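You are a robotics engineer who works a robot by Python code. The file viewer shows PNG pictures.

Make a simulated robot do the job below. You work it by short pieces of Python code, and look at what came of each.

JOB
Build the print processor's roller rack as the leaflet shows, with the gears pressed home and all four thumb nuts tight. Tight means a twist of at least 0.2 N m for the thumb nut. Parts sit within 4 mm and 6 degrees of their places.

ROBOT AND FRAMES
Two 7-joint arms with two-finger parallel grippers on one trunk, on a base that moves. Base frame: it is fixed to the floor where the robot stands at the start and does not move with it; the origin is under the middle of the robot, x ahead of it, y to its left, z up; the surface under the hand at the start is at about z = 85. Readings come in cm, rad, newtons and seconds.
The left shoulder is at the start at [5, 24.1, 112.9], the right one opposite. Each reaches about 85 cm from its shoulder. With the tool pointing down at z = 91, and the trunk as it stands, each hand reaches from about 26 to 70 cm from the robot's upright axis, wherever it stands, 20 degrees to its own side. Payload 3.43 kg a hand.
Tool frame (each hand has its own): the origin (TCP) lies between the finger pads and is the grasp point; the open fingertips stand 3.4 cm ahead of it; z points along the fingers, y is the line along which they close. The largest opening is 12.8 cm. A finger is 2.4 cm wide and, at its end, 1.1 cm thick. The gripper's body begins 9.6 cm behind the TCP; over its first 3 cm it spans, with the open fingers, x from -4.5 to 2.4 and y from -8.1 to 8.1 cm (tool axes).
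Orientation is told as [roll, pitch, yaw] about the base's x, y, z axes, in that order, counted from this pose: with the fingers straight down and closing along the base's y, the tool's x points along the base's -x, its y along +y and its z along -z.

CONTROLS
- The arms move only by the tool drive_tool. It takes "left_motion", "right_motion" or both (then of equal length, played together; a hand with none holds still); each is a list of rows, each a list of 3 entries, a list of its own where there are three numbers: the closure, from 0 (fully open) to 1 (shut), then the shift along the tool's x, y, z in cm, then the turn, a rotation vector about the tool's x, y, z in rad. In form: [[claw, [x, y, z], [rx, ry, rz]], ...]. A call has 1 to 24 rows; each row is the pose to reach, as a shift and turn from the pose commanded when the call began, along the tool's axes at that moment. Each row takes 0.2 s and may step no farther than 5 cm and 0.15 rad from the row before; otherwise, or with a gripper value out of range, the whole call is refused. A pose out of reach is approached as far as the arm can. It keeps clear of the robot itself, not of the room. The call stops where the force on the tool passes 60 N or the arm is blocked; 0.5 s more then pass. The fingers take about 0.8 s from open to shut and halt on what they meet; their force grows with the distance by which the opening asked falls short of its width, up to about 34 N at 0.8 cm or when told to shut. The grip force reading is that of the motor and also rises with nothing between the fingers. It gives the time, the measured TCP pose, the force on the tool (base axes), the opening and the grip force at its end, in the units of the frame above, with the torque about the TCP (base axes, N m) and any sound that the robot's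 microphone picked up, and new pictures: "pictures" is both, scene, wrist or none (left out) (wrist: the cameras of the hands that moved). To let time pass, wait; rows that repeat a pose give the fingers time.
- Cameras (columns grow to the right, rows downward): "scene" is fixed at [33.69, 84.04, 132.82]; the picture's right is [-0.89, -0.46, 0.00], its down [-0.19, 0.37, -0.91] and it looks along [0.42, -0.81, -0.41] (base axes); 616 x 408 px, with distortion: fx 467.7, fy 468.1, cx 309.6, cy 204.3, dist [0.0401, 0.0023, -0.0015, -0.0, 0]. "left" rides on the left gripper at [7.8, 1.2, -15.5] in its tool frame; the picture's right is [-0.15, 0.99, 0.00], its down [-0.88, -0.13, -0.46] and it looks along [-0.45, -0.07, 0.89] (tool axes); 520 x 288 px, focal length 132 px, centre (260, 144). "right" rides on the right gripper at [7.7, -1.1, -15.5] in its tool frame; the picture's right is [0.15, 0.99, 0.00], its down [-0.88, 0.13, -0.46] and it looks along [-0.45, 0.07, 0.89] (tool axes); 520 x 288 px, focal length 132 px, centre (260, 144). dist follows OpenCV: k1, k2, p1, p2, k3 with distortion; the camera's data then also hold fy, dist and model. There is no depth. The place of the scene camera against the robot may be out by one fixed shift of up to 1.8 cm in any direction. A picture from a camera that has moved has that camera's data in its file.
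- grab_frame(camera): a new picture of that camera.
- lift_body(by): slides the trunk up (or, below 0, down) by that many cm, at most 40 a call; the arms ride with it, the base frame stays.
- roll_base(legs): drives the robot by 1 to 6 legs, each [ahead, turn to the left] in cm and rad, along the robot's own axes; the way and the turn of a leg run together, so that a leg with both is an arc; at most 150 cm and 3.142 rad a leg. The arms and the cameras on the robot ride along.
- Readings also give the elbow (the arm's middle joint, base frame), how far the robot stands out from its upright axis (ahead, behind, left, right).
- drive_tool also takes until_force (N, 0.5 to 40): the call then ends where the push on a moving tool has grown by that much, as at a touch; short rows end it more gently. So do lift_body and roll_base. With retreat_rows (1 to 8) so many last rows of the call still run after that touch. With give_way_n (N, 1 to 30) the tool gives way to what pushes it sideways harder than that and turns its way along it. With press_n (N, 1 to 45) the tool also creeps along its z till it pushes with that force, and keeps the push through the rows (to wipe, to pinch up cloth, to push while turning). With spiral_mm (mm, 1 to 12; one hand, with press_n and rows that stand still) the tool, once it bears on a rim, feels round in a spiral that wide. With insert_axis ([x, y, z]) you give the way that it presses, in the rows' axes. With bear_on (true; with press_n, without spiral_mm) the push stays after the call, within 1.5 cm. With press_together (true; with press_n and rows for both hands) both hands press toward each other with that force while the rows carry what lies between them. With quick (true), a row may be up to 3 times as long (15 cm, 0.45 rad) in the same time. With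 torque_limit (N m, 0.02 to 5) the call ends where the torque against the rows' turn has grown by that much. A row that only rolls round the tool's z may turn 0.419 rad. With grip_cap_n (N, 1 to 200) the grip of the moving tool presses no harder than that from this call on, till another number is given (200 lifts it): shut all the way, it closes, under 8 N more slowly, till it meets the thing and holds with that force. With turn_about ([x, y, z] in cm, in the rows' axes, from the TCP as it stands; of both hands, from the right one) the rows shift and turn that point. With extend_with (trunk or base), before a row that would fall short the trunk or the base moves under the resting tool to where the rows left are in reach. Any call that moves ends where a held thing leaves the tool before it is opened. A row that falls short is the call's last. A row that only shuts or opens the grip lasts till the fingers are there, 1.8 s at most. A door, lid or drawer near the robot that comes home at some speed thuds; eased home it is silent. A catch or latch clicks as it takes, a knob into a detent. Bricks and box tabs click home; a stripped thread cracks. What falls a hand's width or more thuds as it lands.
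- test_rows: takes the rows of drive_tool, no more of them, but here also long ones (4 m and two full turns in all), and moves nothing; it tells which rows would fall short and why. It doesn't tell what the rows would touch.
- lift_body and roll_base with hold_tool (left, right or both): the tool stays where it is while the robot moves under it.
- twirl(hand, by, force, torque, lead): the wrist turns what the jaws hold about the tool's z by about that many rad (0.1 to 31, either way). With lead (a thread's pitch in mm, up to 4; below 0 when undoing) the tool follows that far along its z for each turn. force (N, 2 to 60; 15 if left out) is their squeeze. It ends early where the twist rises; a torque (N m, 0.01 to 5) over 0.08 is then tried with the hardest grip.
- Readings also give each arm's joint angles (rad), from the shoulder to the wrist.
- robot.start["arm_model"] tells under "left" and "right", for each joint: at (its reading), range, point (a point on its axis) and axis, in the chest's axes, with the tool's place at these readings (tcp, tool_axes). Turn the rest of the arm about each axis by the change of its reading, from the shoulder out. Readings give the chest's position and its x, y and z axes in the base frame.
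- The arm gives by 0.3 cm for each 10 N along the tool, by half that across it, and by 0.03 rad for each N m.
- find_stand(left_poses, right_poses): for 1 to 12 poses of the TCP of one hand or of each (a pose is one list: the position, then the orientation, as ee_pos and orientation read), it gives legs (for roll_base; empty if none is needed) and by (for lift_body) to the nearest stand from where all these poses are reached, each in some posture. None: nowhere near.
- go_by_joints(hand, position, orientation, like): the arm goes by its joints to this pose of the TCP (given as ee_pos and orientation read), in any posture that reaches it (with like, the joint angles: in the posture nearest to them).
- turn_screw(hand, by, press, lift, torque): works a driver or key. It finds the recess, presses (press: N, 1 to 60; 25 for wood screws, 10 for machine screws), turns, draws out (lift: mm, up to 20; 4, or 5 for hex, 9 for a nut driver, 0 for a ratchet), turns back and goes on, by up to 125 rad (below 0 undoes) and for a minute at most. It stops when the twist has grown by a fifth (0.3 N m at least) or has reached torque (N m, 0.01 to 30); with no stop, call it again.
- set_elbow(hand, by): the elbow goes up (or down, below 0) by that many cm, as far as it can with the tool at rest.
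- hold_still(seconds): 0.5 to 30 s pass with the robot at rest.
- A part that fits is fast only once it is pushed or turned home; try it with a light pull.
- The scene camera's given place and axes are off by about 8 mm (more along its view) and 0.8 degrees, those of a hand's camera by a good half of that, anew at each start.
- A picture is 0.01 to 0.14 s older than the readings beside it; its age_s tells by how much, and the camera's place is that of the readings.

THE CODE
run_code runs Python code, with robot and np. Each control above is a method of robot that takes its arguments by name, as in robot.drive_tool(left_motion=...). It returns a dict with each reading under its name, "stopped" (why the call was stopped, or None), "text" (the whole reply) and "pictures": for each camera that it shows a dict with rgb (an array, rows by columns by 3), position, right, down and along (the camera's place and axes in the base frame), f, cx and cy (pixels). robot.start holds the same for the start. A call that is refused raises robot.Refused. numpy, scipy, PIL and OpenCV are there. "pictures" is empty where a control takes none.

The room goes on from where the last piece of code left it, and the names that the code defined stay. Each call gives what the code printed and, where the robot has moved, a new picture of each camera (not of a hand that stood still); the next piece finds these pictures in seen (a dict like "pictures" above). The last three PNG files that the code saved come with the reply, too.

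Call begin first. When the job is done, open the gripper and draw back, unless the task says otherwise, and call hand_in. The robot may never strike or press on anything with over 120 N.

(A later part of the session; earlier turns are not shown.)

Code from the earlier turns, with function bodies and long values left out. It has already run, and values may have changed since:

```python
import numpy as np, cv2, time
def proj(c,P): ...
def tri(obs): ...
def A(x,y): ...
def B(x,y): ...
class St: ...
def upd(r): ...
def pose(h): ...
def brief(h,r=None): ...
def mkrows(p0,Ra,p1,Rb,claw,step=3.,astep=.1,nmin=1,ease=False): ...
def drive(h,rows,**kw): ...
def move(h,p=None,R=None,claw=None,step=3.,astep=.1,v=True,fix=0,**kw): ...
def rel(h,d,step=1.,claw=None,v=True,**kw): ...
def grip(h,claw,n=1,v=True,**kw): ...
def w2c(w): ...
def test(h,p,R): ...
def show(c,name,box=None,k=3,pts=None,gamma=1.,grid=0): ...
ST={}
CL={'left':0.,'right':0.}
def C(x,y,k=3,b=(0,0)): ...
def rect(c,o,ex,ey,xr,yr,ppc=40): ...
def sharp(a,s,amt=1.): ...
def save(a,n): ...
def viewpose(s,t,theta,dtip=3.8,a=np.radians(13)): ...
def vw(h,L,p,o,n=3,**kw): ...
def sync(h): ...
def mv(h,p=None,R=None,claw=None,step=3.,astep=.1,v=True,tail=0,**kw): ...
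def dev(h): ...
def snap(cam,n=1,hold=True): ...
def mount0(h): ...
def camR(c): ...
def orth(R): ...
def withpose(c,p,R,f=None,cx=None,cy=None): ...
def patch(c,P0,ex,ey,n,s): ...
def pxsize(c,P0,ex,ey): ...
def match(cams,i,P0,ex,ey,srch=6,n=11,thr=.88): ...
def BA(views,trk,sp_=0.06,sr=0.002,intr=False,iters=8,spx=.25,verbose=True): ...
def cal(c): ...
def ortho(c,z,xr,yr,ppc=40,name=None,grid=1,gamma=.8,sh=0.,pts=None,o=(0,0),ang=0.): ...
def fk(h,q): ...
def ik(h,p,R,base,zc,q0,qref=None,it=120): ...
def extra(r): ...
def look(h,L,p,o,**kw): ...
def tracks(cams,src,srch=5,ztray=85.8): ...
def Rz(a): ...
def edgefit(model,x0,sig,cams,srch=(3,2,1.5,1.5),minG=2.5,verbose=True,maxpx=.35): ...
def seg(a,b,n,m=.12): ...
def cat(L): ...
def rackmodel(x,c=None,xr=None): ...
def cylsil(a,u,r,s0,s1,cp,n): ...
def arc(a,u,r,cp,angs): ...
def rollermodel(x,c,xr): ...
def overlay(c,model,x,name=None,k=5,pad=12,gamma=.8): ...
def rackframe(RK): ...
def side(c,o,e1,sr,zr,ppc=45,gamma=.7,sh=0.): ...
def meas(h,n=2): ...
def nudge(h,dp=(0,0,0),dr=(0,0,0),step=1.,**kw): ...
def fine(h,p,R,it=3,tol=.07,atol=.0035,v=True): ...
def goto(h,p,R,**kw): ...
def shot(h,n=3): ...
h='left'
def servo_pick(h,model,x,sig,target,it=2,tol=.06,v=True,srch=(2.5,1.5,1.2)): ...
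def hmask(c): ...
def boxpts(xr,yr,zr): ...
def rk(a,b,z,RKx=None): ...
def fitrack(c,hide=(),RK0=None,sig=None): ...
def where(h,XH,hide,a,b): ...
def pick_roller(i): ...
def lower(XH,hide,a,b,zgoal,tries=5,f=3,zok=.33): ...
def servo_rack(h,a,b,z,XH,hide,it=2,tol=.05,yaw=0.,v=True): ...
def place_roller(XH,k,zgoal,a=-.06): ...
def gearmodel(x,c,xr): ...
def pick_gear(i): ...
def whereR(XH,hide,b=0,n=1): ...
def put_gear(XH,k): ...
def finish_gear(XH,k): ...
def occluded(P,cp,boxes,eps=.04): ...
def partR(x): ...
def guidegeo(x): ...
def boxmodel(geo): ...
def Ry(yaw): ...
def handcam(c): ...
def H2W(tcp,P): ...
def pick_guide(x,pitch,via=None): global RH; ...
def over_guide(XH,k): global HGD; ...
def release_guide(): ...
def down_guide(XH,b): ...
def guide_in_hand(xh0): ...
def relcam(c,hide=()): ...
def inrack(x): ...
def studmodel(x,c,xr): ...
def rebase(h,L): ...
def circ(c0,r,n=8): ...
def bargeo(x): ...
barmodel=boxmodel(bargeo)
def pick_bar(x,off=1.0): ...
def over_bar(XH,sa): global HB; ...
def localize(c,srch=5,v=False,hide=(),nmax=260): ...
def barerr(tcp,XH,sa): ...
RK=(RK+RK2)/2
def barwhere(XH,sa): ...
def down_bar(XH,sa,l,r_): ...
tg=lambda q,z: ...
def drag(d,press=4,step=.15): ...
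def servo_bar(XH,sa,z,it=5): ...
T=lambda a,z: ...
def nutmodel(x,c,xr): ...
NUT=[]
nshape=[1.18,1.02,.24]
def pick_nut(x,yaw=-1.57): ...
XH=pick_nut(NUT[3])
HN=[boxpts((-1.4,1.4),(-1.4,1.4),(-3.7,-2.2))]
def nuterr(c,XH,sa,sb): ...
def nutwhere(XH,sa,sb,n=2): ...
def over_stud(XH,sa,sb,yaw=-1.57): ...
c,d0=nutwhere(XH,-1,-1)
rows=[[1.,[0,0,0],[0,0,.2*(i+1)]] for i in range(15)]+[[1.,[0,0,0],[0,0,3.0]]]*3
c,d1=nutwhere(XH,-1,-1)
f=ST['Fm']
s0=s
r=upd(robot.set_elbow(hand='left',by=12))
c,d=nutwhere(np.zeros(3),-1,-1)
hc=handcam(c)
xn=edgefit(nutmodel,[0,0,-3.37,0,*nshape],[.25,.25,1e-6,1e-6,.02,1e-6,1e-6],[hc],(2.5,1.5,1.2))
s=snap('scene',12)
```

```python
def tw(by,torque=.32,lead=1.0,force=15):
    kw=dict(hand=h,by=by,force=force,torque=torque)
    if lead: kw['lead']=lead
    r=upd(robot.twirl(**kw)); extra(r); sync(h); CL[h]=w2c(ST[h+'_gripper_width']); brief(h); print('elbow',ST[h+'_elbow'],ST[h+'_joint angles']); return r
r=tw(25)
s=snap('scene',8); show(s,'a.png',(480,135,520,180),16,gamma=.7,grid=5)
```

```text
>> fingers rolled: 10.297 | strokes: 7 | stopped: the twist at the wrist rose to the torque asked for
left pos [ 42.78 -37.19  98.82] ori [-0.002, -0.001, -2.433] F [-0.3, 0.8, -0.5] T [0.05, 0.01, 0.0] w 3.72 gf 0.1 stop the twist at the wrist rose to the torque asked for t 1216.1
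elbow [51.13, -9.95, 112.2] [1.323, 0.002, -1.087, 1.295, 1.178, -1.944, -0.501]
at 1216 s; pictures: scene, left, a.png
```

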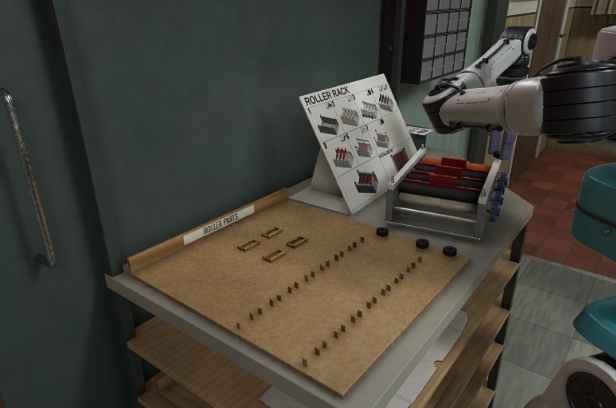

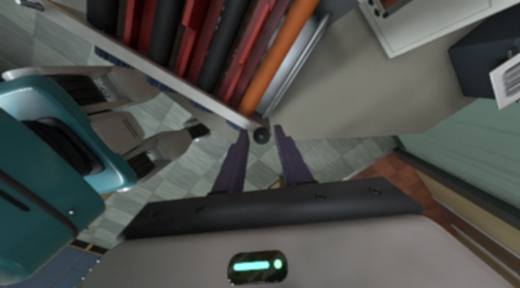

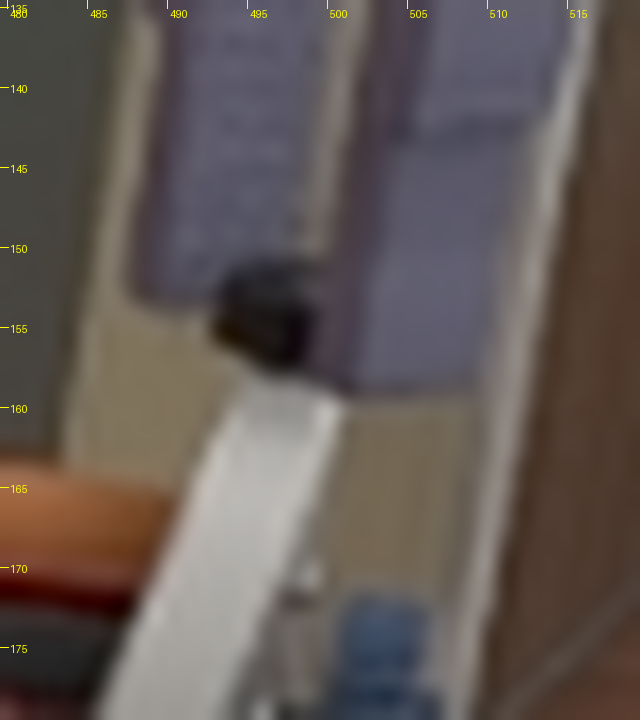

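```python
r=upd(robot.set_elbow(hand='left',by=10)); extra(r); sync(h)
nudge(h,(0,0,5),step=1.)
L8=[]
goto(h,[48,-30,104],Ry(-1.57),claw=0.)
for p,o in [([48,-34,101],[0,0,-1.57]),([46,-30,101.5],[0,-.35,-1.57]),([44,-36,101.5],[0,0,-3.1]),([47,-37,101.5],[0,0,0])]:
    c=look('left',L8,p,o); localize(c,v=True)
goto(h,[58,0,103],Ry(-1.57))
C8=[cal(c) for c in L8]
p=rk(-9.49,-13.52,0); xn=edgefit(nutmodel,[p[0],p[1],95.15,0,*nshape],[.15,.15,.4,1e-6,.02,1e-6,1e-6],C8,(2.5,1.5,1.2)); print(inrack(xn),'top',xn[2]+xn[5])
x0=np.array([*rk(-9.49,0,93.8),RK[2]-np.pi/2,0,0,15.1,.75,1.02,13.55,.31])
xb_=edgefit(barmodel,x0,[.2,.2,.3,.01,.01,1e-6,1e-6,.05,.05,1e-6,1e-6],C8,(2,1.5,1.2)); print(inrack(xb_),np.degrees(xb_[3:6]-x0[3:6]),'top',xb_[2]+xb_[8])
s=snap('scene',24); show(s,'a.png',(475,135,525,185),18,gamma=.7,grid=5)
ims=[]
for c in C8:
    uv=proj(c,nutmodel(xn,c,xn)[0]); m=uv.mean(0).astype(int); ims.append(np.array(show(c,None,(m[0]-18,m[1]-18,m[0]+18,m[1]+18),11,uv,.6)))
save(np.hstack(ims),'b.png')
```

```text
0 [48, -34, 101] [0, 0, -1.57] [ 0.03  0.07 -0.14] [-1.01  4.    5.  ] None [1.738, 0.243, -1.63, 1.375, 1.735, -1.58, 0.34] 118.78
loc n {'F': 1, 'L': 143} med 0.17 [-0.05 -0.07  0.07] [-2.7 -0.6 -0.2] sd [0.01 0.04 0.03]
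1 [46, -30, 101.5] [0, -0.35, -1.57] [ 0.09 -0.03  0.25] [ 2.   -4.7   1.71] None [1.723, 0.574, -1.583, 1.936, 1.518, -1.3, 0.592] 118.78
loc n {'F': 8, 'L': 183} med 0.16 [-0.09 -0.06 -0.08] [-0.2  0.5 -0.6] sd [0.02 0.03 0.02]
2 [44, -36, 101.5] [0, 0, -3.1] [-0.01 -0.02 -0.03] [-4.04  0.83  2.  ] None [1.71, 0.133, -1.569, 1.333, 1.7, -1.618, -1.119] 118.92
loc n {'F': 17} med 0.17 [-0.02 -0.04  0.11] [ 1.   2.1 -1.9] sd [0.09 0.1  0.07]
3 [47, -37, 101.5] [0, 0, 0] [ 0.03 -0.04 -0.07] [-2.    0.99  6.  ] None [1.819, 0.119, -1.745, 1.218, 1.85, -1.522, 1.852] 118.6
loc n {'F': 15} med 0.11 [ 0.01  0.01 -0.  ] [-0.7 -1.3 -2. ] sd [0.09 0.09 0.09]
n 128 med 0.19 x [42.786, -37.201, 95.433, 0.0, 1.167, 1.02, 0.24]
[ -9.44 -13.52  95.43] top 96.45255625318026
n 174 med 0.26 x [42.649, -23.741, 94.052, -1.56, 0.0, 0.0, 15.1, 0.761, 0.979, 13.55, 0.31]
[-9.39 -0.06 94.05] [-0.18  0.03  0.  ] top 95.031857488481
at 1238 s; pictures: scene, left, a.png, b.png
```

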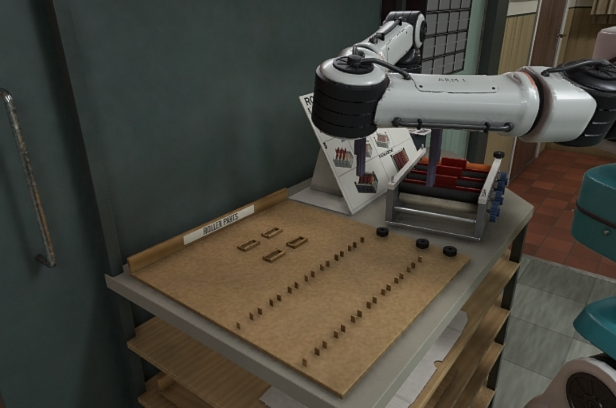

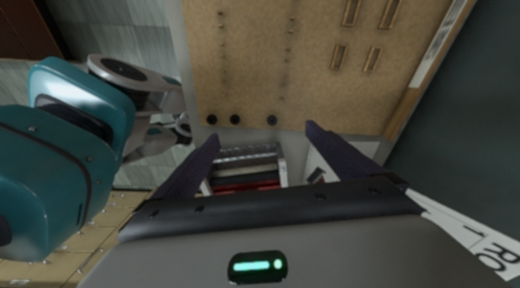

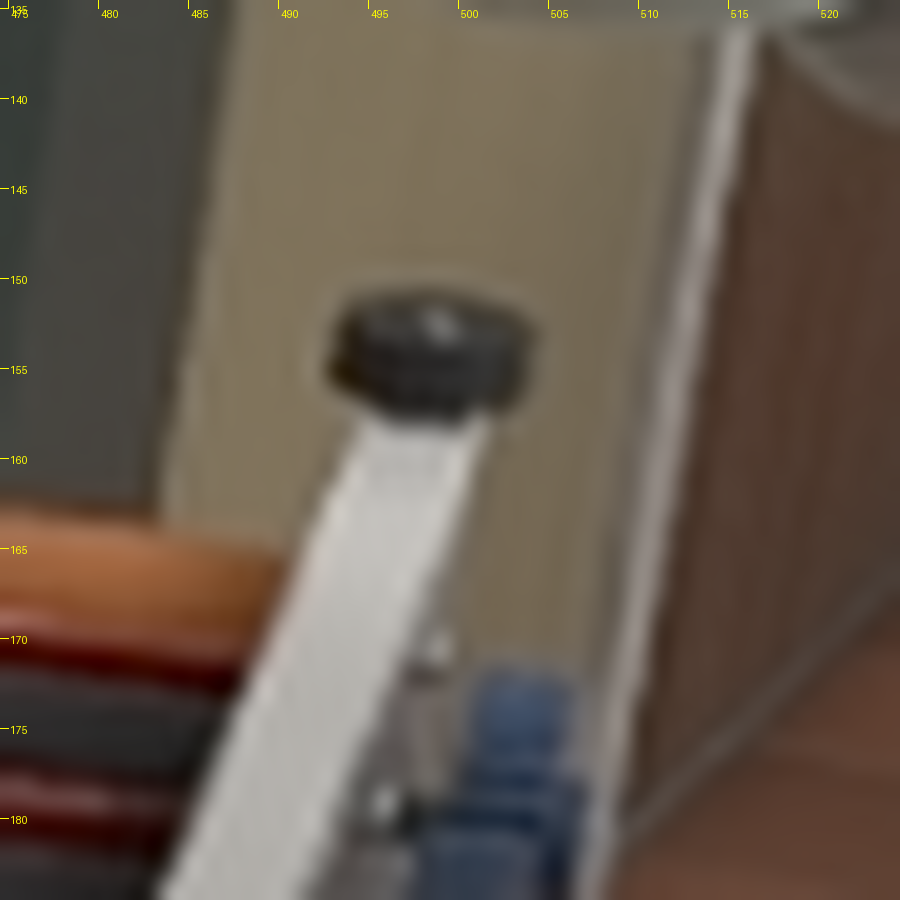

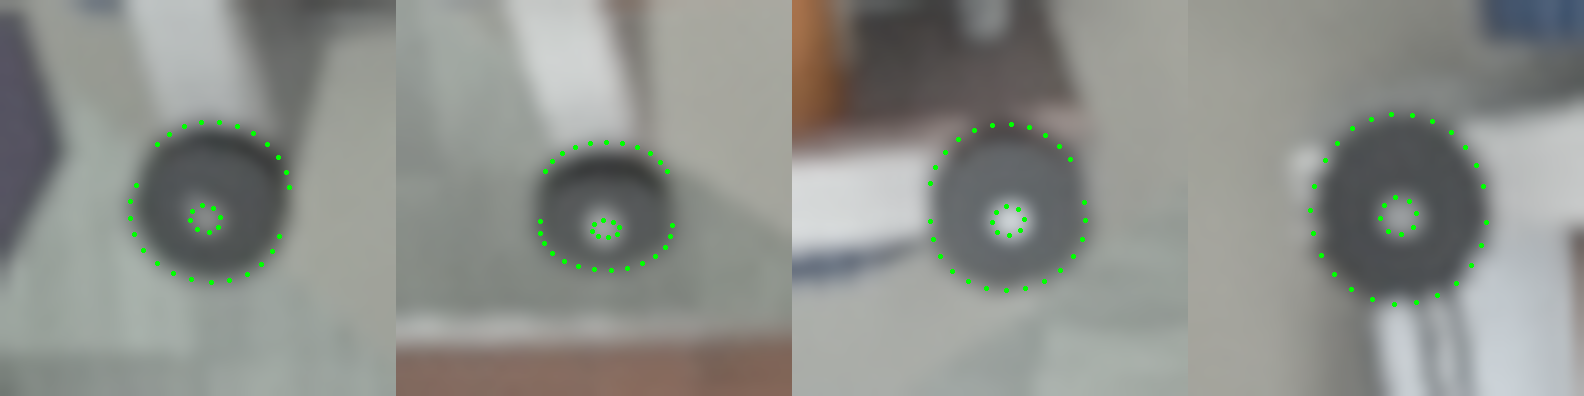

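```python
import inspect
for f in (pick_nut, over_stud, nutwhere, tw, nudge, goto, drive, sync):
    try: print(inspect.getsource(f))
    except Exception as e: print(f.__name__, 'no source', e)
print(NUT)
print(brief() if False else '')
c=snap('scene',3)
show(c,'a.png',(250,100,560,300),3)
```

```text
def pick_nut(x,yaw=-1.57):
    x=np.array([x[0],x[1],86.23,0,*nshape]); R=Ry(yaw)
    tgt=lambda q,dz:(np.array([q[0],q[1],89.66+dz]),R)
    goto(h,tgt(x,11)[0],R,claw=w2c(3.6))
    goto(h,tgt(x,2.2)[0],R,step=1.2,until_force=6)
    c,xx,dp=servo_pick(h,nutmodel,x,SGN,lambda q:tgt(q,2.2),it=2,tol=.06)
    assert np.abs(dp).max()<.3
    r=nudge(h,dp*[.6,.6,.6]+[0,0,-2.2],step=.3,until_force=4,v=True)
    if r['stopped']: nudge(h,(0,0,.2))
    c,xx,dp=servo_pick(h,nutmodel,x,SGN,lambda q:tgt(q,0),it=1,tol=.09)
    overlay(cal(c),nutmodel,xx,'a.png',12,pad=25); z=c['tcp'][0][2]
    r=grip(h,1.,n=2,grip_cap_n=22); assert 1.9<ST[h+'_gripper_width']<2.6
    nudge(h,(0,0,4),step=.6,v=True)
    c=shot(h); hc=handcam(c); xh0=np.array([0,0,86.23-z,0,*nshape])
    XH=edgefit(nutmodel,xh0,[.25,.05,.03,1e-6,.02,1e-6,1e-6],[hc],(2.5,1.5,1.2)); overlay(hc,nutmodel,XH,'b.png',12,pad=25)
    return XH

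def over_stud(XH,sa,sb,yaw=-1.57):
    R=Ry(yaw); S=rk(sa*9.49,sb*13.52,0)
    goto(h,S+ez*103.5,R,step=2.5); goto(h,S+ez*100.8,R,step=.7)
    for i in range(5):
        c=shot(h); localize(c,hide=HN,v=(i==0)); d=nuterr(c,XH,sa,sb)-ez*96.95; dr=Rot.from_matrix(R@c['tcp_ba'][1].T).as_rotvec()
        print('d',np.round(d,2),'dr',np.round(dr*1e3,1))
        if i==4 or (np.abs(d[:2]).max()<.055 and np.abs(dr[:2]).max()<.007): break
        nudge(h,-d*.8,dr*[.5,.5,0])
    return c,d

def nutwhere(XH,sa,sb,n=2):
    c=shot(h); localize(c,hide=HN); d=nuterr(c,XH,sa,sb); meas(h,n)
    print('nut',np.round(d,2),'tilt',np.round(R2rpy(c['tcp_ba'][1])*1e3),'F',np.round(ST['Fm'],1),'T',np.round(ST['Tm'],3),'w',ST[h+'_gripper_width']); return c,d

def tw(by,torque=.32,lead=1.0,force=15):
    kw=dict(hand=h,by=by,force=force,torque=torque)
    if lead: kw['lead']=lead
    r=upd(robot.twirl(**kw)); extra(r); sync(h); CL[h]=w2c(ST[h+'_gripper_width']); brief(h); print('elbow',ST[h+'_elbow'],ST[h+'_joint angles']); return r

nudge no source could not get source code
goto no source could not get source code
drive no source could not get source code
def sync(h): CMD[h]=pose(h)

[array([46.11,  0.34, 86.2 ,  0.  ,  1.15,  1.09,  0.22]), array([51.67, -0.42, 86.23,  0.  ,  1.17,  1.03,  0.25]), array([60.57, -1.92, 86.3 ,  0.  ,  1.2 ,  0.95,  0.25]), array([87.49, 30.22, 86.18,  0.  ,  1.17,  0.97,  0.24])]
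at 1238 s; pictures: a.png
```

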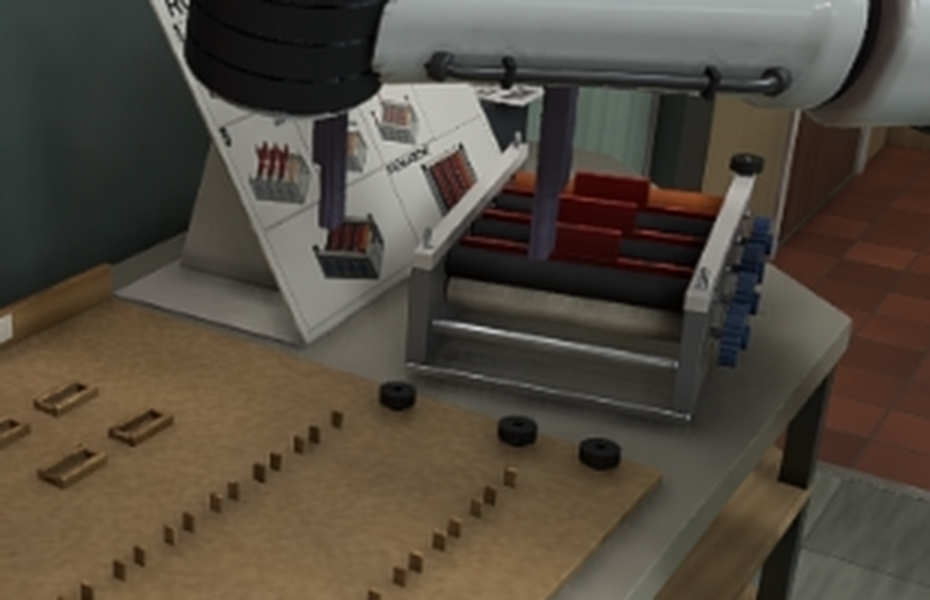

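```python
sync(h)
print(ST[h+'_elbow'],ST[h+'_joint angles'])
XH=pick_nut(NUT[2])
print(np.round(XH,2))
goto(h,[60.5,-2,103.5],Ry(-1.57))
brief(h)
```

```text
[56.1, 29.55, 120.96] [1.916, 1.429, -1.646, 2.206, 1.775, -1.754, 0.003]
servo 0 fit-x [0.016, 0.157, 0.0, 0.0] dp [0.25 0.53 0.33] dr [ 2.  4. -2.]
servo 1 fit-x [0.1, 0.142, 0.0, 0.0] dp [ 0.1  -0.01 -0.21] dr [ 2.  4. -2.]
servo 2 fit-x [0.044, 0.207, 0.0, 0.0] dp [-0.02 -0.01  0.02] dr [-5. -0.  1.]
left pos [60.64 -1.7  89.61] ori [0.0, 0.005, -1.571] F [0.2, 0.0, -0.3] T [0.0, 0.02, 0.0] w 3.62 gf 0.1 stop None t 1249.7
servo 0 fit-x [0.021, 0.094, 0.0, 0.0] dp [-0.05 -0.13  0.03] dr [-5. -0.  1.]
servo 1 fit-x [-0.029, 0.043, 0.0, 0.0] dp [-0.   -0.04 -0.09] dr [-5. -0.  1.]
left pos [60.55 -1.84 89.74] ori [0.0, 0.005, -1.571] F [-0.1, 0.9, 0.1] T [-0.03, 0.0, 0.0] w 2.51 gf 19.3 stop None t 1253.4
left pos [60.59 -1.78 93.66] ori [0.0, 0.005, -1.571] F [0.5, 0.4, -0.7] T [0.02, -0.04, -0.01] w 2.51 gf 19.4 stop None t 1255.2
n 17 med 0.1 x [0.066, 0.016, -3.518, 0.0, 1.192, 1.02, 0.24]
[ 0.07  0.02 -3.52  0.    1.19  1.02  0.24]
left pos [ 60.15  -2.12 103.42] ori [0.0, 0.005, -1.571] F [0.0, 0.0, 0.4] T [0.01, -0.02, 0.03] w 2.51 gf 19.3 stop None t 1257.6
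at 1258 s; pictures: scene, left, a.png, b.png
```

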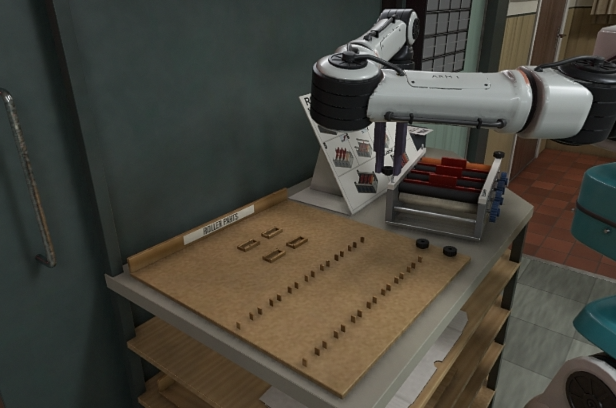

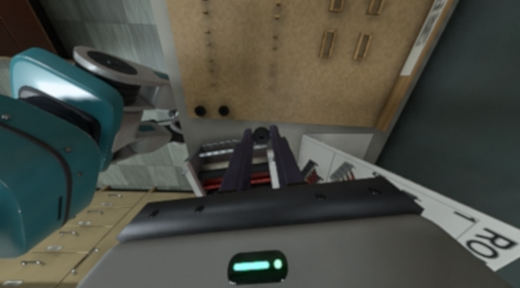

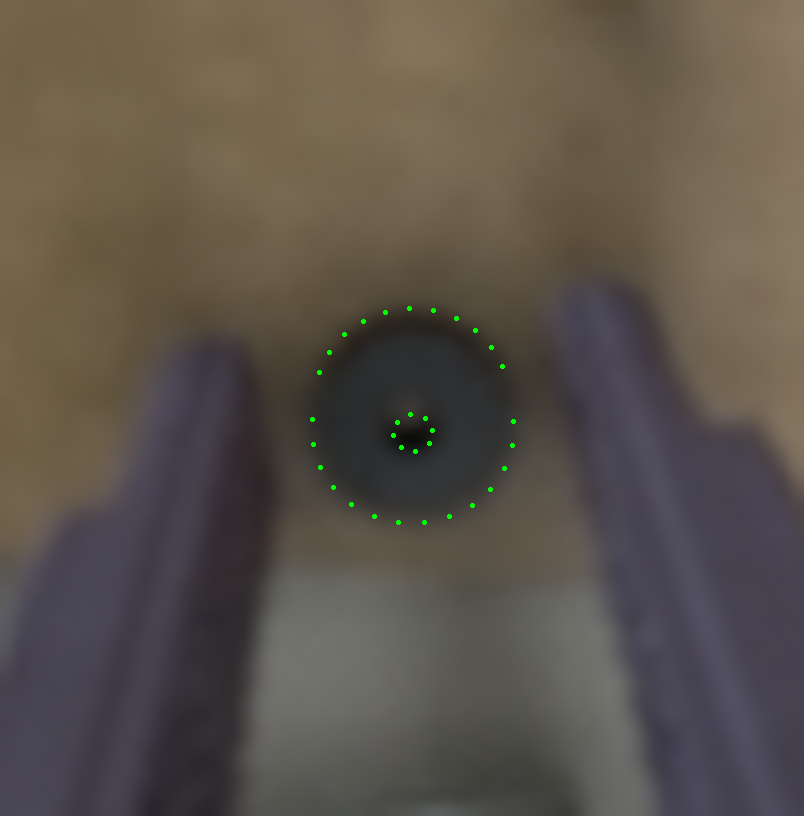

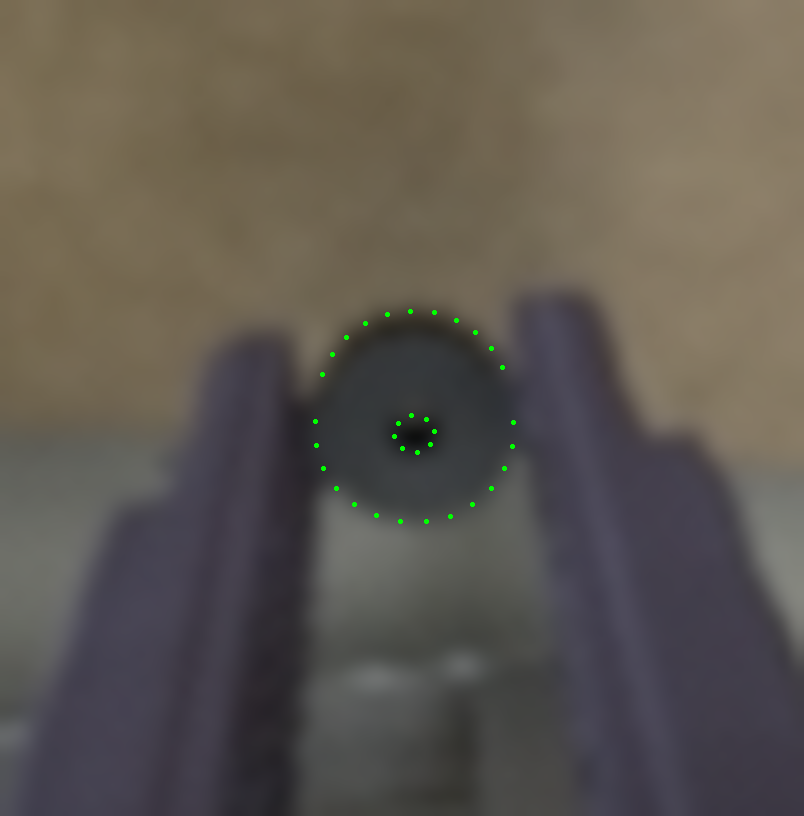

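```python
c,d=over_stud(XH,1,-1)
brief(h); print(ST[h+'_elbow'],ST[h+'_joint angles'])
show(c,'a.png',(200,90,320,200),7)
cs=snap('scene',2); show(cs,'b.png',(370,100,520,230),6)
```

```text
loc n {'L': 212} med 0.21 [ 0.02 -0.07  0.05] [-0.9  0.4 -2. ] sd [0.01 0.02 0.01]
d [-0.27 -0.36  0.01] dr [-4.1 -0.4  3. ]
d [-0.06 -0.12 -0.08] dr [-2.9  0.2  3.9]
d [0.02 0.02 0.03] dr [3.6 3.5 3.8]
left pos [ 61.67 -36.81 100.61] ori [0.005, -0.004, -1.573] F [-0.3, -0.9, -0.5] T [0.0, 0.01, 0.01] w 2.51 gf 19.2 stop None t 1266.2
[54.17, -7.61, 122.05] [1.669, 0.14, -1.581, 0.754, 1.63, -1.637, -0.183]
at 1266 s; pictures: scene, left, a.png, b.png
```

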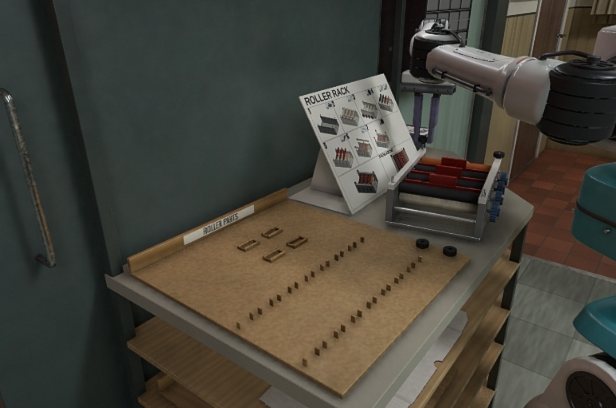

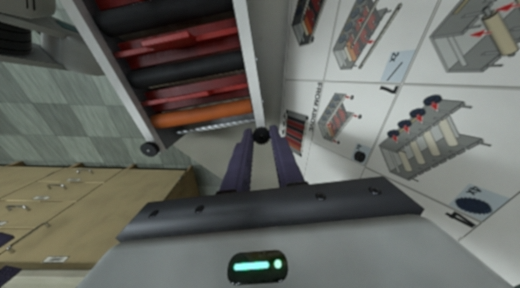

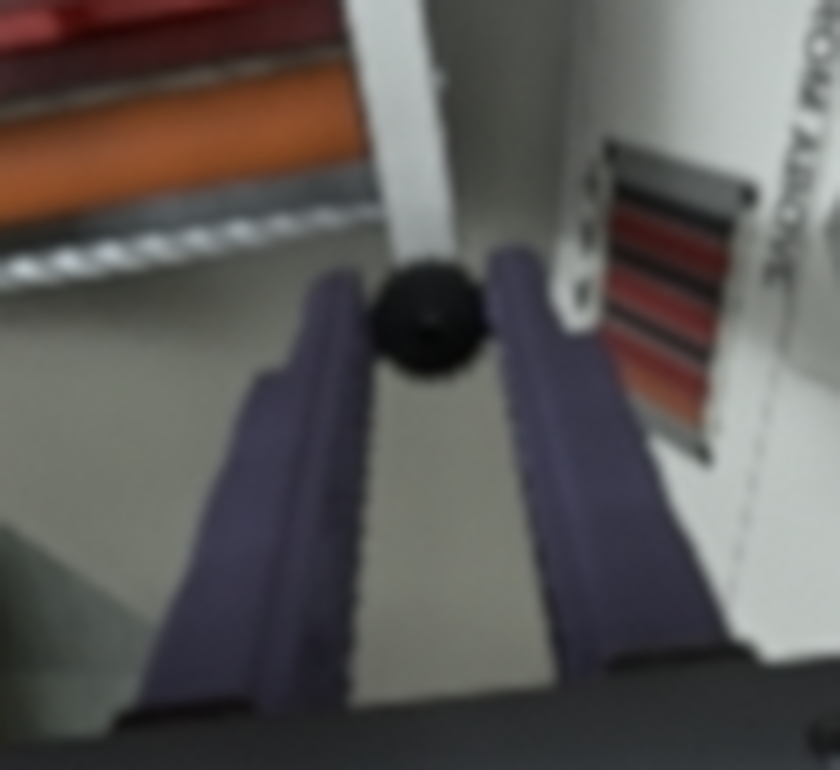

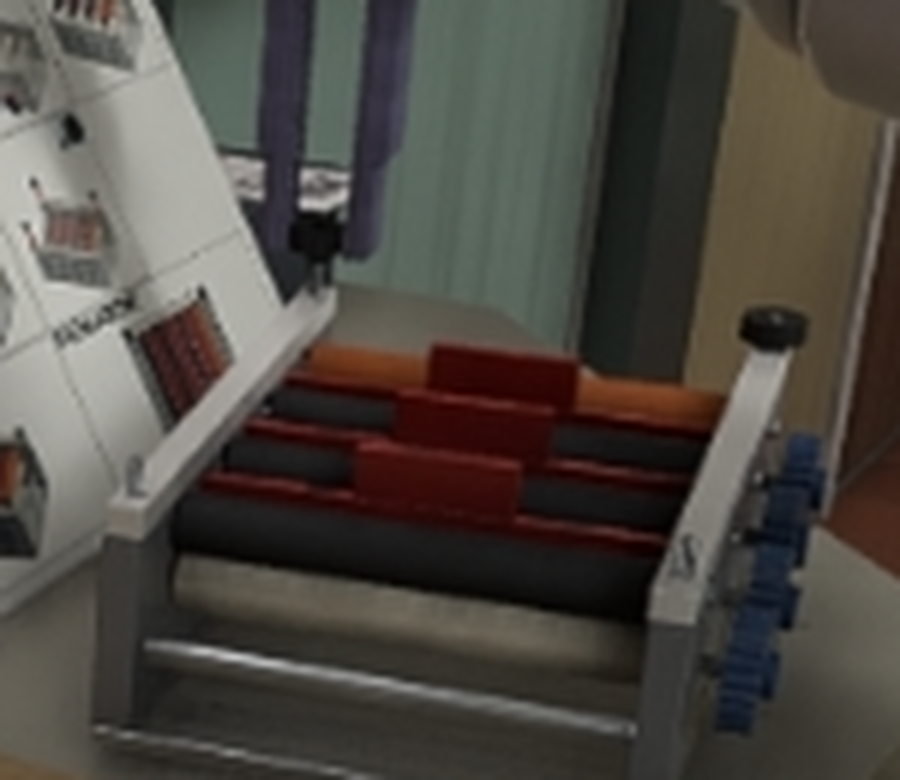

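```python
r=nudge(h,(-d[0]*.5,-d[1]*.5,-1.4),step=.06,until_force=3,v=True)
c,d=nutwhere(XH,1,-1)
show(c,'a.png',(200,90,320,200),7)
cs=snap('scene',2); show(cs,'b.png',(400,120,460,170),14)
```

```text
left pos [ 61.75 -36.87  99.34] ori [0.007, -0.004, -1.573] F [0.5, -0.5, 0.6] T [-0.02, 0.02, 0.01] w 2.51 gf 19.4 stop None t 1271.2
nut [ 0.06 -0.04 95.76] tilt [    4.    -4. -1574.] F [ 0.8 -0.4  0.4] T [-0.01  0.01 -0.01] w 2.51
at 1273 s; pictures: scene, left, a.png, b.png
```

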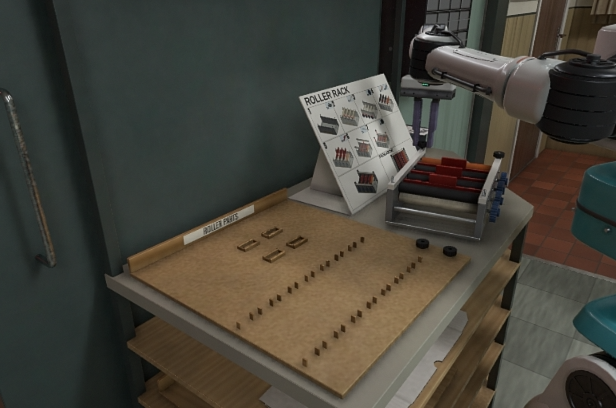

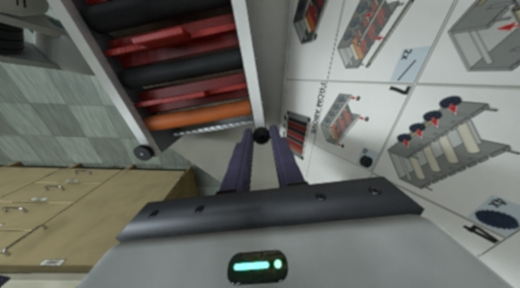

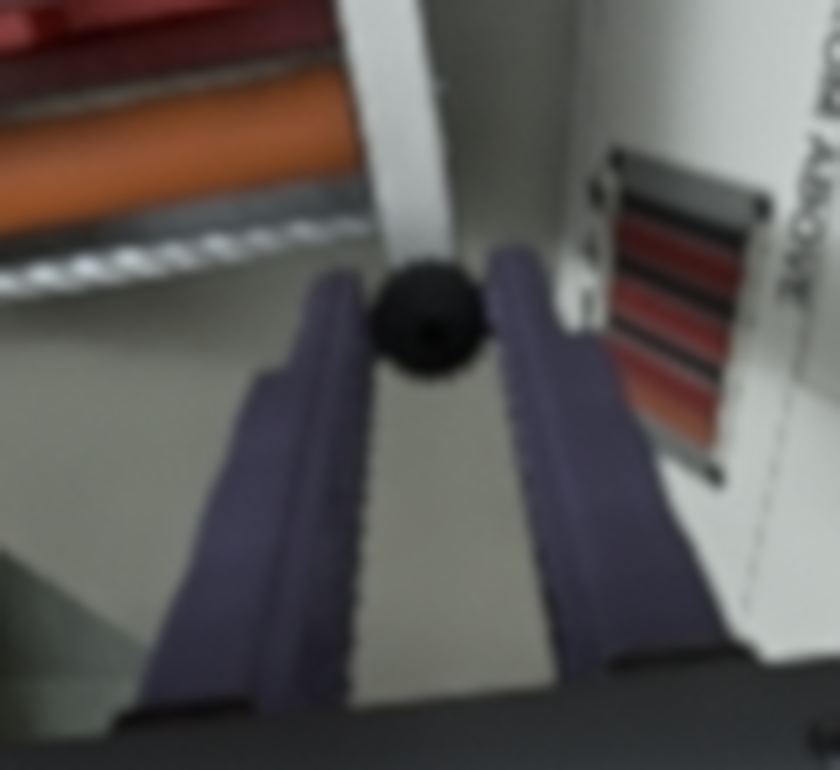

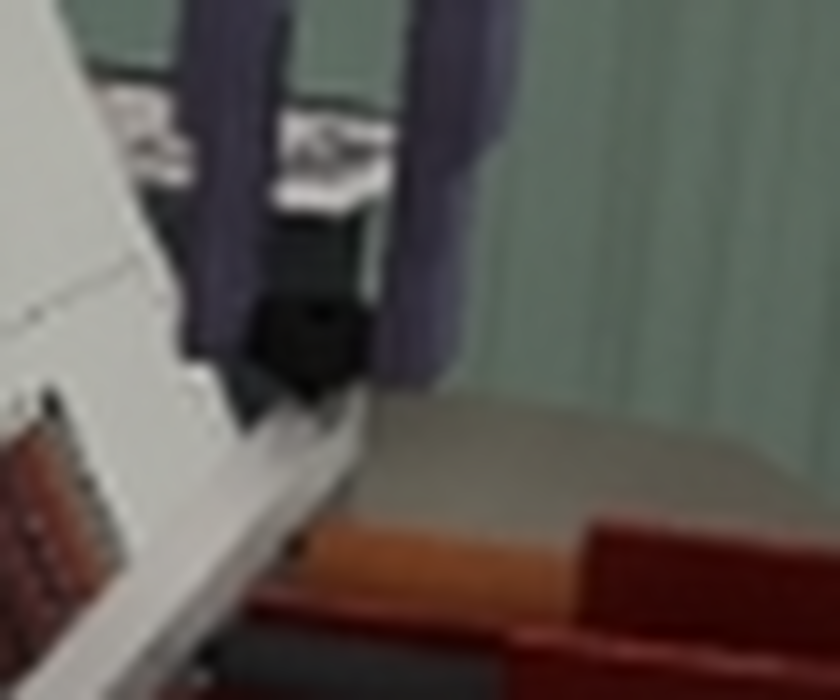

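```python
r=nudge(h,(0,0,-.35),step=.04,until_force=3,v=True)
c,d=nutwhere(XH,1,-1)
show(c,'a.png',(230,110,290,160),14)
```

```text
>> stopped in row 4 (left hand): the force on the tool changed by as much as was asked; the commanded pose now lies on the row's line, as far along as the tool got
left pos [ 61.66 -36.99  99.21] ori [0.006, -0.006, -1.572] F [0.3, -3.0, 0.6] T [-0.05, 0.01, -0.04] w 2.51 gf 19.2 stop stopped in row 4 (left hand): the force on the tool changed by as much as was asked; the commanded pose now lies on the row's line, as far along as the tool got t 1274.5
nut [ 0.08 -0.05 95.63] tilt [    6.    -7. -1573.] F [ 0.7 -2.6  0.2] T [-0.04 -0.01  0.03] w 2.51
at 1277 s; pictures: scene, a.png
```

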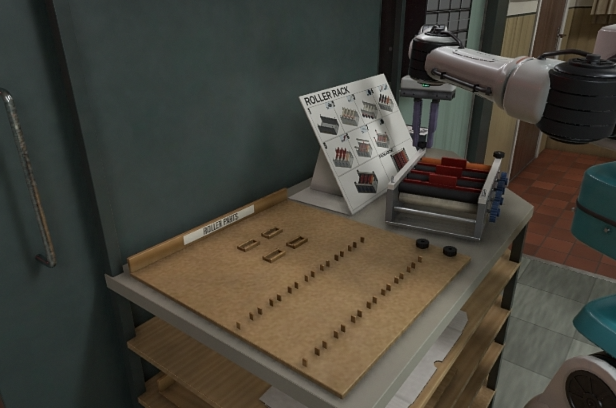

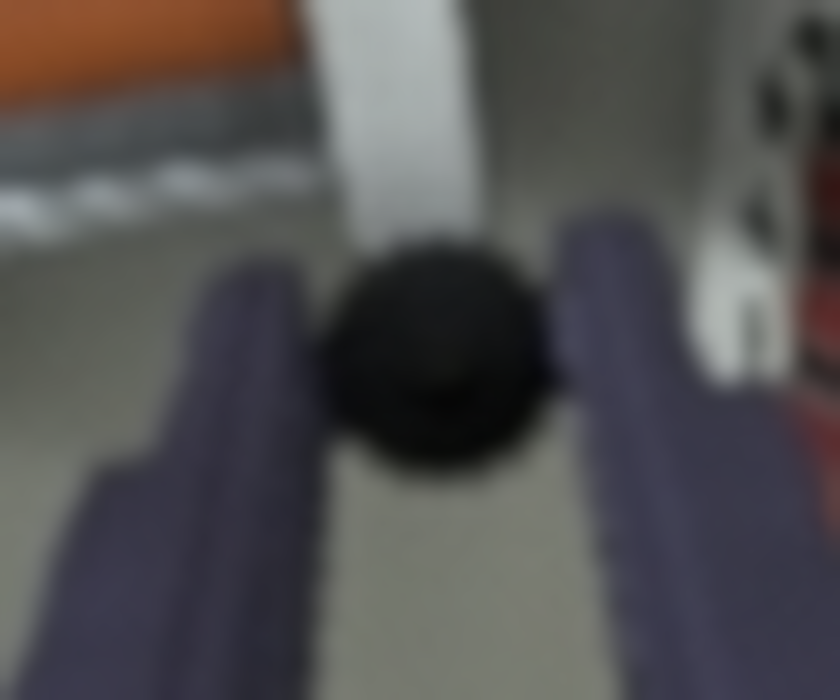

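```python
nudge(h,(0.01,-.04,0)); meas(h,2); print(np.round(ST['Fm'],1))
r=drive(h,[[1.,[0,0,0],[0,0,0]]]*6,press_n=4); sync(h); brief(h)
c,d=nutwhere(XH,1,-1)
print(ST[h+'_joint angles'])
```

```text
[ 1.4 -2.4 -0.8]
left pos [ 61.65 -36.99  99.21] ori [0.006, -0.008, -1.572] F [1.5, -2.0, 3.5] T [-0.03, -0.01, 0.0] w 2.51 gf 19.6 stop None t 1279.2
nut [ 0.08 -0.05 95.64] tilt [    6.    -8. -1573.] F [ 1.8 -1.4  3.6] T [-0.04  0.01  0.  ] w 2.51
[1.651, 0.145, -1.609, 0.764, 1.641, -1.6, -0.178]
at 1281 s; pictures: scene
```

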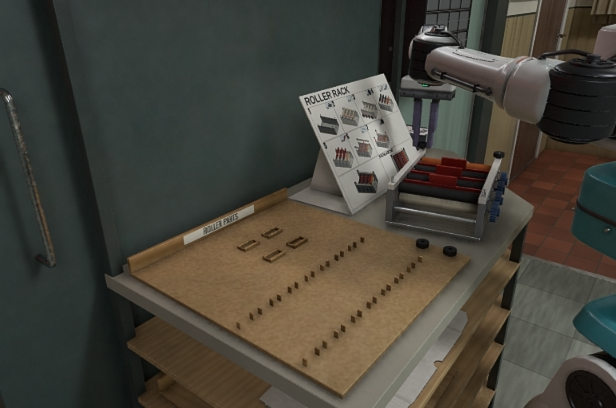

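```python
def start_thread(n=13):
    r=drive(h,[[1.,[0,0,0],[0,0,.2*(i+1)]] for i in range(n)],press_n=4,torque_limit=.25); sync(h); brief(h); print(ST[h+'_joint angles'])
    return r
def pulltest():
    meas(h,2); z0=pose(h)[0][2]; print('before',np.round(ST['Fm'],1),z0)
    r=nudge(h,(0,0,.4),step=.04,until_force=8); meas(h,2); print('pull',np.round(ST['Fm'],1),pose(h)[0][2],bool(r['stopped']))
    return r
r=start_thread()
r=pulltest()
c=shot(h); show(c,'a.png',(200,90,320,200),7)
```

```text
left pos [ 61.76 -36.9   99.22] ori [0.002, 0.013, 2.116] F [0.9, -2.6, 2.3] T [-0.01, -0.02, 0.04] w 2.51 gf 19.5 stop None t 1284.3
[1.599, 0.145, -1.473, 0.766, 1.513, -1.651, -2.773]
before [ 1.3 -1.4  3.6] 99.22
pull [ 1.6  0.9 -4.8] 99.22 False
at 1289 s; pictures: scene, left, a.png
```

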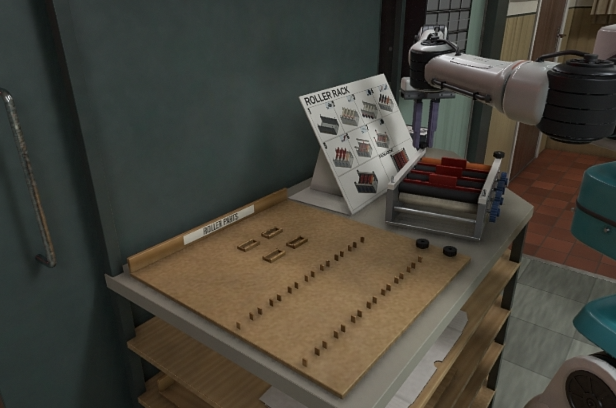

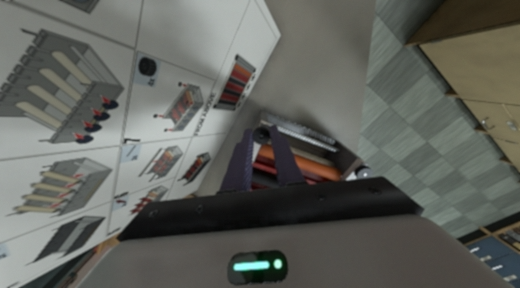

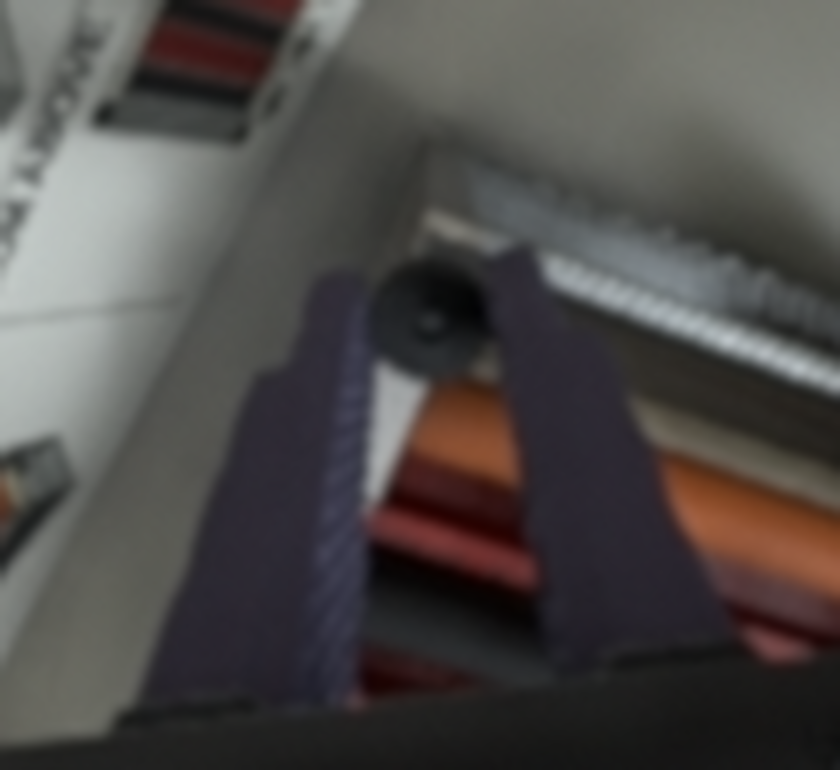

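```python
nudge(h,(0,0,-.24),step=.06); meas(h,2); print(np.round(ST['Fm'],1),pose(h)[0])
r=tw(14)
print(r['text'][:600])
```

```text
[ 1.8 -1.8 -1.1] [ 61.76 -36.9   99.22]
  >> fingers rolled: 13.998 | strokes: 6
left pos [ 61.77 -36.78  99.16] ori [0.008, -0.001, -2.464] F [1.0, 0.1, -0.5] T [-0.03, 0.01, 0.0] w 3.92 gf 0.1 stop None t 1348.6
elbow [52.1, -9.61, 113.82] [1.358, 0.021, -0.75, 0.756, 0.789, -1.904, -1.189]
time_s: 1348.6
left_ee_pos: [61.77, -36.78, 99.16]
left_orientation: [0.008, -0.001, -2.464]
left_wrist_force: [1.0, 0.1, -0.5]
left_mean force: [-0.19, -0.09, -0.18]
left_torque: [-0.03, 0.01, 0.0]
left_gripper_width: 3.92
left_gripper_force: 0.1
left_joint angles: [1.358, 0.021, -0.75, 0.756, 0.789, -1.904, -1.189]
left_elbow: [52.1, -9.61, 113.82]
right_ee_pos: [16.36, -49.31, 106.95]
right_orientation: [0.008, -0.005, -0.782]
right_wrist_force: [0.3, 0.1, -0.3]
right_mean force: [0.12, -0.18, 0.13]
right_torque: [0.0, -0.03, 0.01]
right_gripper_width: 12.82
right_gripper_force: 0.1
right_j
at 1349 s; pictures: scene, left
```

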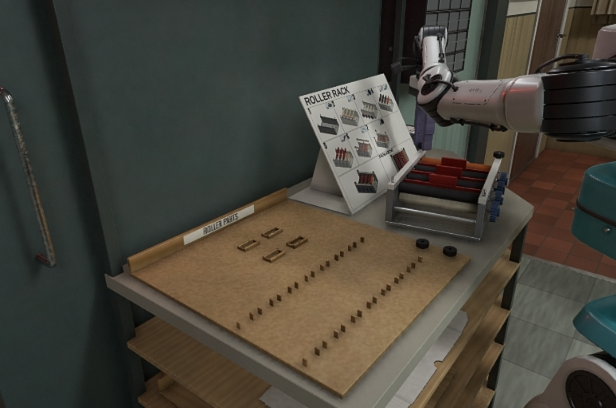

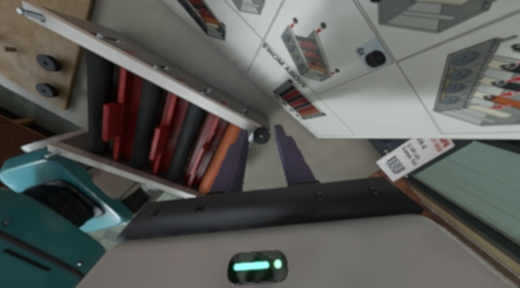

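```python
c=shot(h); hc=handcam(c)
X2=edgefit(nutmodel,XH.copy(),[.25,.25,.3,1e-6,1e-6,1e-6,1e-6],[hc],(2.5,1.5,1.2)); overlay(hc,nutmodel,X2,'b.png',12,pad=25)
localize(c,hide=HN); print(c['tcp_ba'][0], nuterr(c,X2,1,-1))
```

```text
n 33 med 0.12 x [0.023, 0.018, -3.499, 0.0, 1.192, 1.02, 0.24]
[ 61.82 -36.89  99.03] [ 0.09  0.01 95.43]
at 1350 s; pictures: scene, b.png
```

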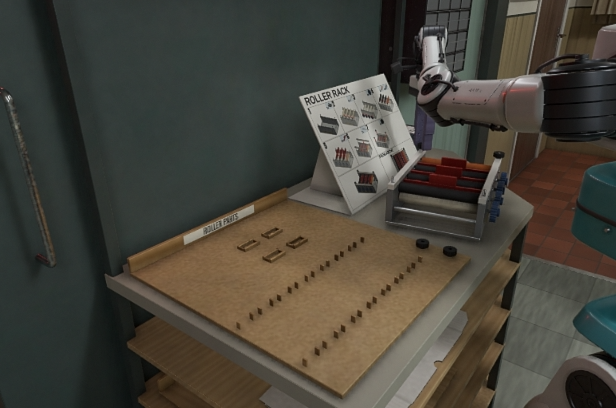

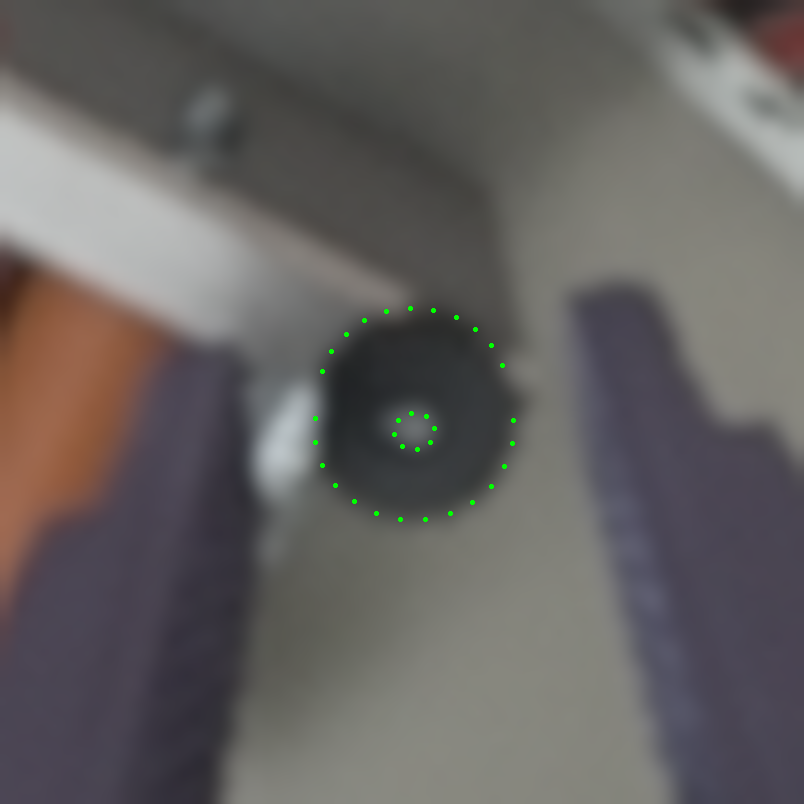

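```python
r=tw(16)
for k,v in r.items():
    if k not in ('text','pictures') and not k.startswith(('left','right')): print(k,v)
```

```text
>> fingers rolled: 9.006 | strokes: 7 | stopped: it turns too hard, or the strokes slip, at about 0.28 N m
left pos [ 61.67 -36.81  98.78] ori [0.009, -0.007, -2.326] F [0.6, 0.1, 0.6] T [-0.02, 0.0, 0.01] w 3.92 gf 0.1 stop it turns too hard, or the strokes slip, at about 0.28 N m t 1403.4
elbow [50.87, -10.53, 112.62] [1.309, -0.028, -0.581, 0.763, 0.602, -1.944, -1.105]
stopped it turns too hard, or the strokes slip, at about 0.28 N m
time_s 1403.4
trunk travel left (down, up) [-36.2, 3.9]
robot x, y, heading [10.05, -1.52, -0.773]
stands out [68.1, 28.0, 29.9, 58.3]
chest position [10.31, -1.4, 119.13]
chest axes [[0.714, -0.7002, 0.0], [0.7002, 0.714, 0.0], [0.0, 0.0, 1.0]]
stops so far 1
fingers rolled 9.006
strokes 7
at 1403 s; pictures: scene, left
```

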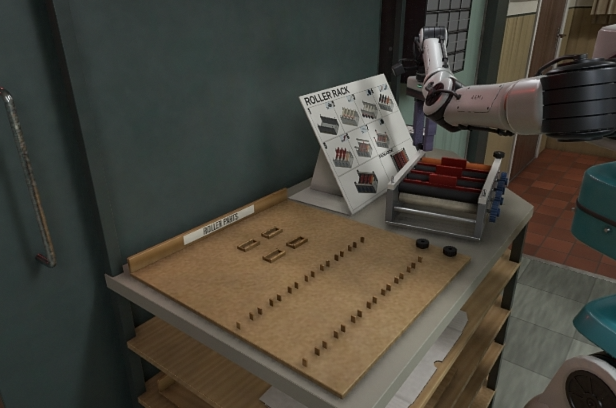

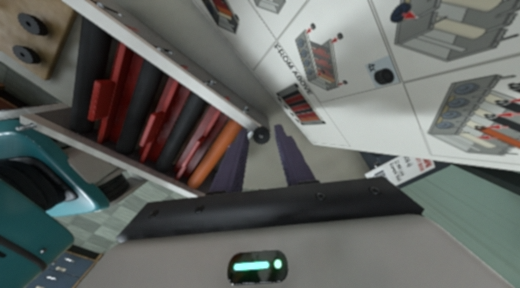

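```python
def checktorque(lim=.31,cap=200):
    meas(h,3); T0=np.array(ST['Tm']); print('T0',np.round(T0,3))
    r=grip(h,1.,n=2,grip_cap_n=cap); meas(h,3); print('gripped F',np.round(ST['Fm'],1),'T',np.round(ST['Tm'],3),'w',ST[h+'_gripper_width'])
    y0=ST[h+'_orientation'][2]
    for i in range(14):
        r=drive(h,[[1.,[0,0,0],[0,0,.01]],[1.,[0,0,0],[0,0,.02]]],torque_limit=.3)
        meas(h,2); t=ST['Tm'][2]-T0[2]
        print(i,'dyaw',round(ST[h+'_orientation'][2]-y0,3),'Tz',round(t,3),'F',np.round(ST['Fm'],1),'w',ST[h+'_gripper_width'],r['stopped'])
        if abs(t)>lim-.02 or r['stopped']: break
    return t
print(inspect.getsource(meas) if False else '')
t=checktorque()
```

```text
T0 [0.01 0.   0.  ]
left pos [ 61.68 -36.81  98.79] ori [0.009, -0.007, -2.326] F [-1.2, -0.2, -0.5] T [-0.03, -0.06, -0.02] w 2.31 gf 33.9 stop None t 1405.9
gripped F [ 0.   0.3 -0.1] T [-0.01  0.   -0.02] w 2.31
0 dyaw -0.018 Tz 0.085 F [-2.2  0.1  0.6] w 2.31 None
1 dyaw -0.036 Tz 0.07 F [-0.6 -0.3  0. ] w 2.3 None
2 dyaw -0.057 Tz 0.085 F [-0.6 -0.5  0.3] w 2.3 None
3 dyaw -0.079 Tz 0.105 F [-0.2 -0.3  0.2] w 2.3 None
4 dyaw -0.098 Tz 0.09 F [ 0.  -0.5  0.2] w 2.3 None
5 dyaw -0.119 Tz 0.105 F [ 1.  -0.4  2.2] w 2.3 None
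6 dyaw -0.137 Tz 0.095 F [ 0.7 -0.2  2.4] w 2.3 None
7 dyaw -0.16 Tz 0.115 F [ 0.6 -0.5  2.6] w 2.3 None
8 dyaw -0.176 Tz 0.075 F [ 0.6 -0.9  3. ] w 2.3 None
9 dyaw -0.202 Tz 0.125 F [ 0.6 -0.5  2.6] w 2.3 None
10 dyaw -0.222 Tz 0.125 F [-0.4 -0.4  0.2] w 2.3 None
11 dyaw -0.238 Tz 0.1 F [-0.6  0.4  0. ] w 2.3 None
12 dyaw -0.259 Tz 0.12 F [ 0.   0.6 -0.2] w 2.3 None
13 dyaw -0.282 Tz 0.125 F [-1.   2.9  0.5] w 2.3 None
at 1429 s; pictures: scene, left
```

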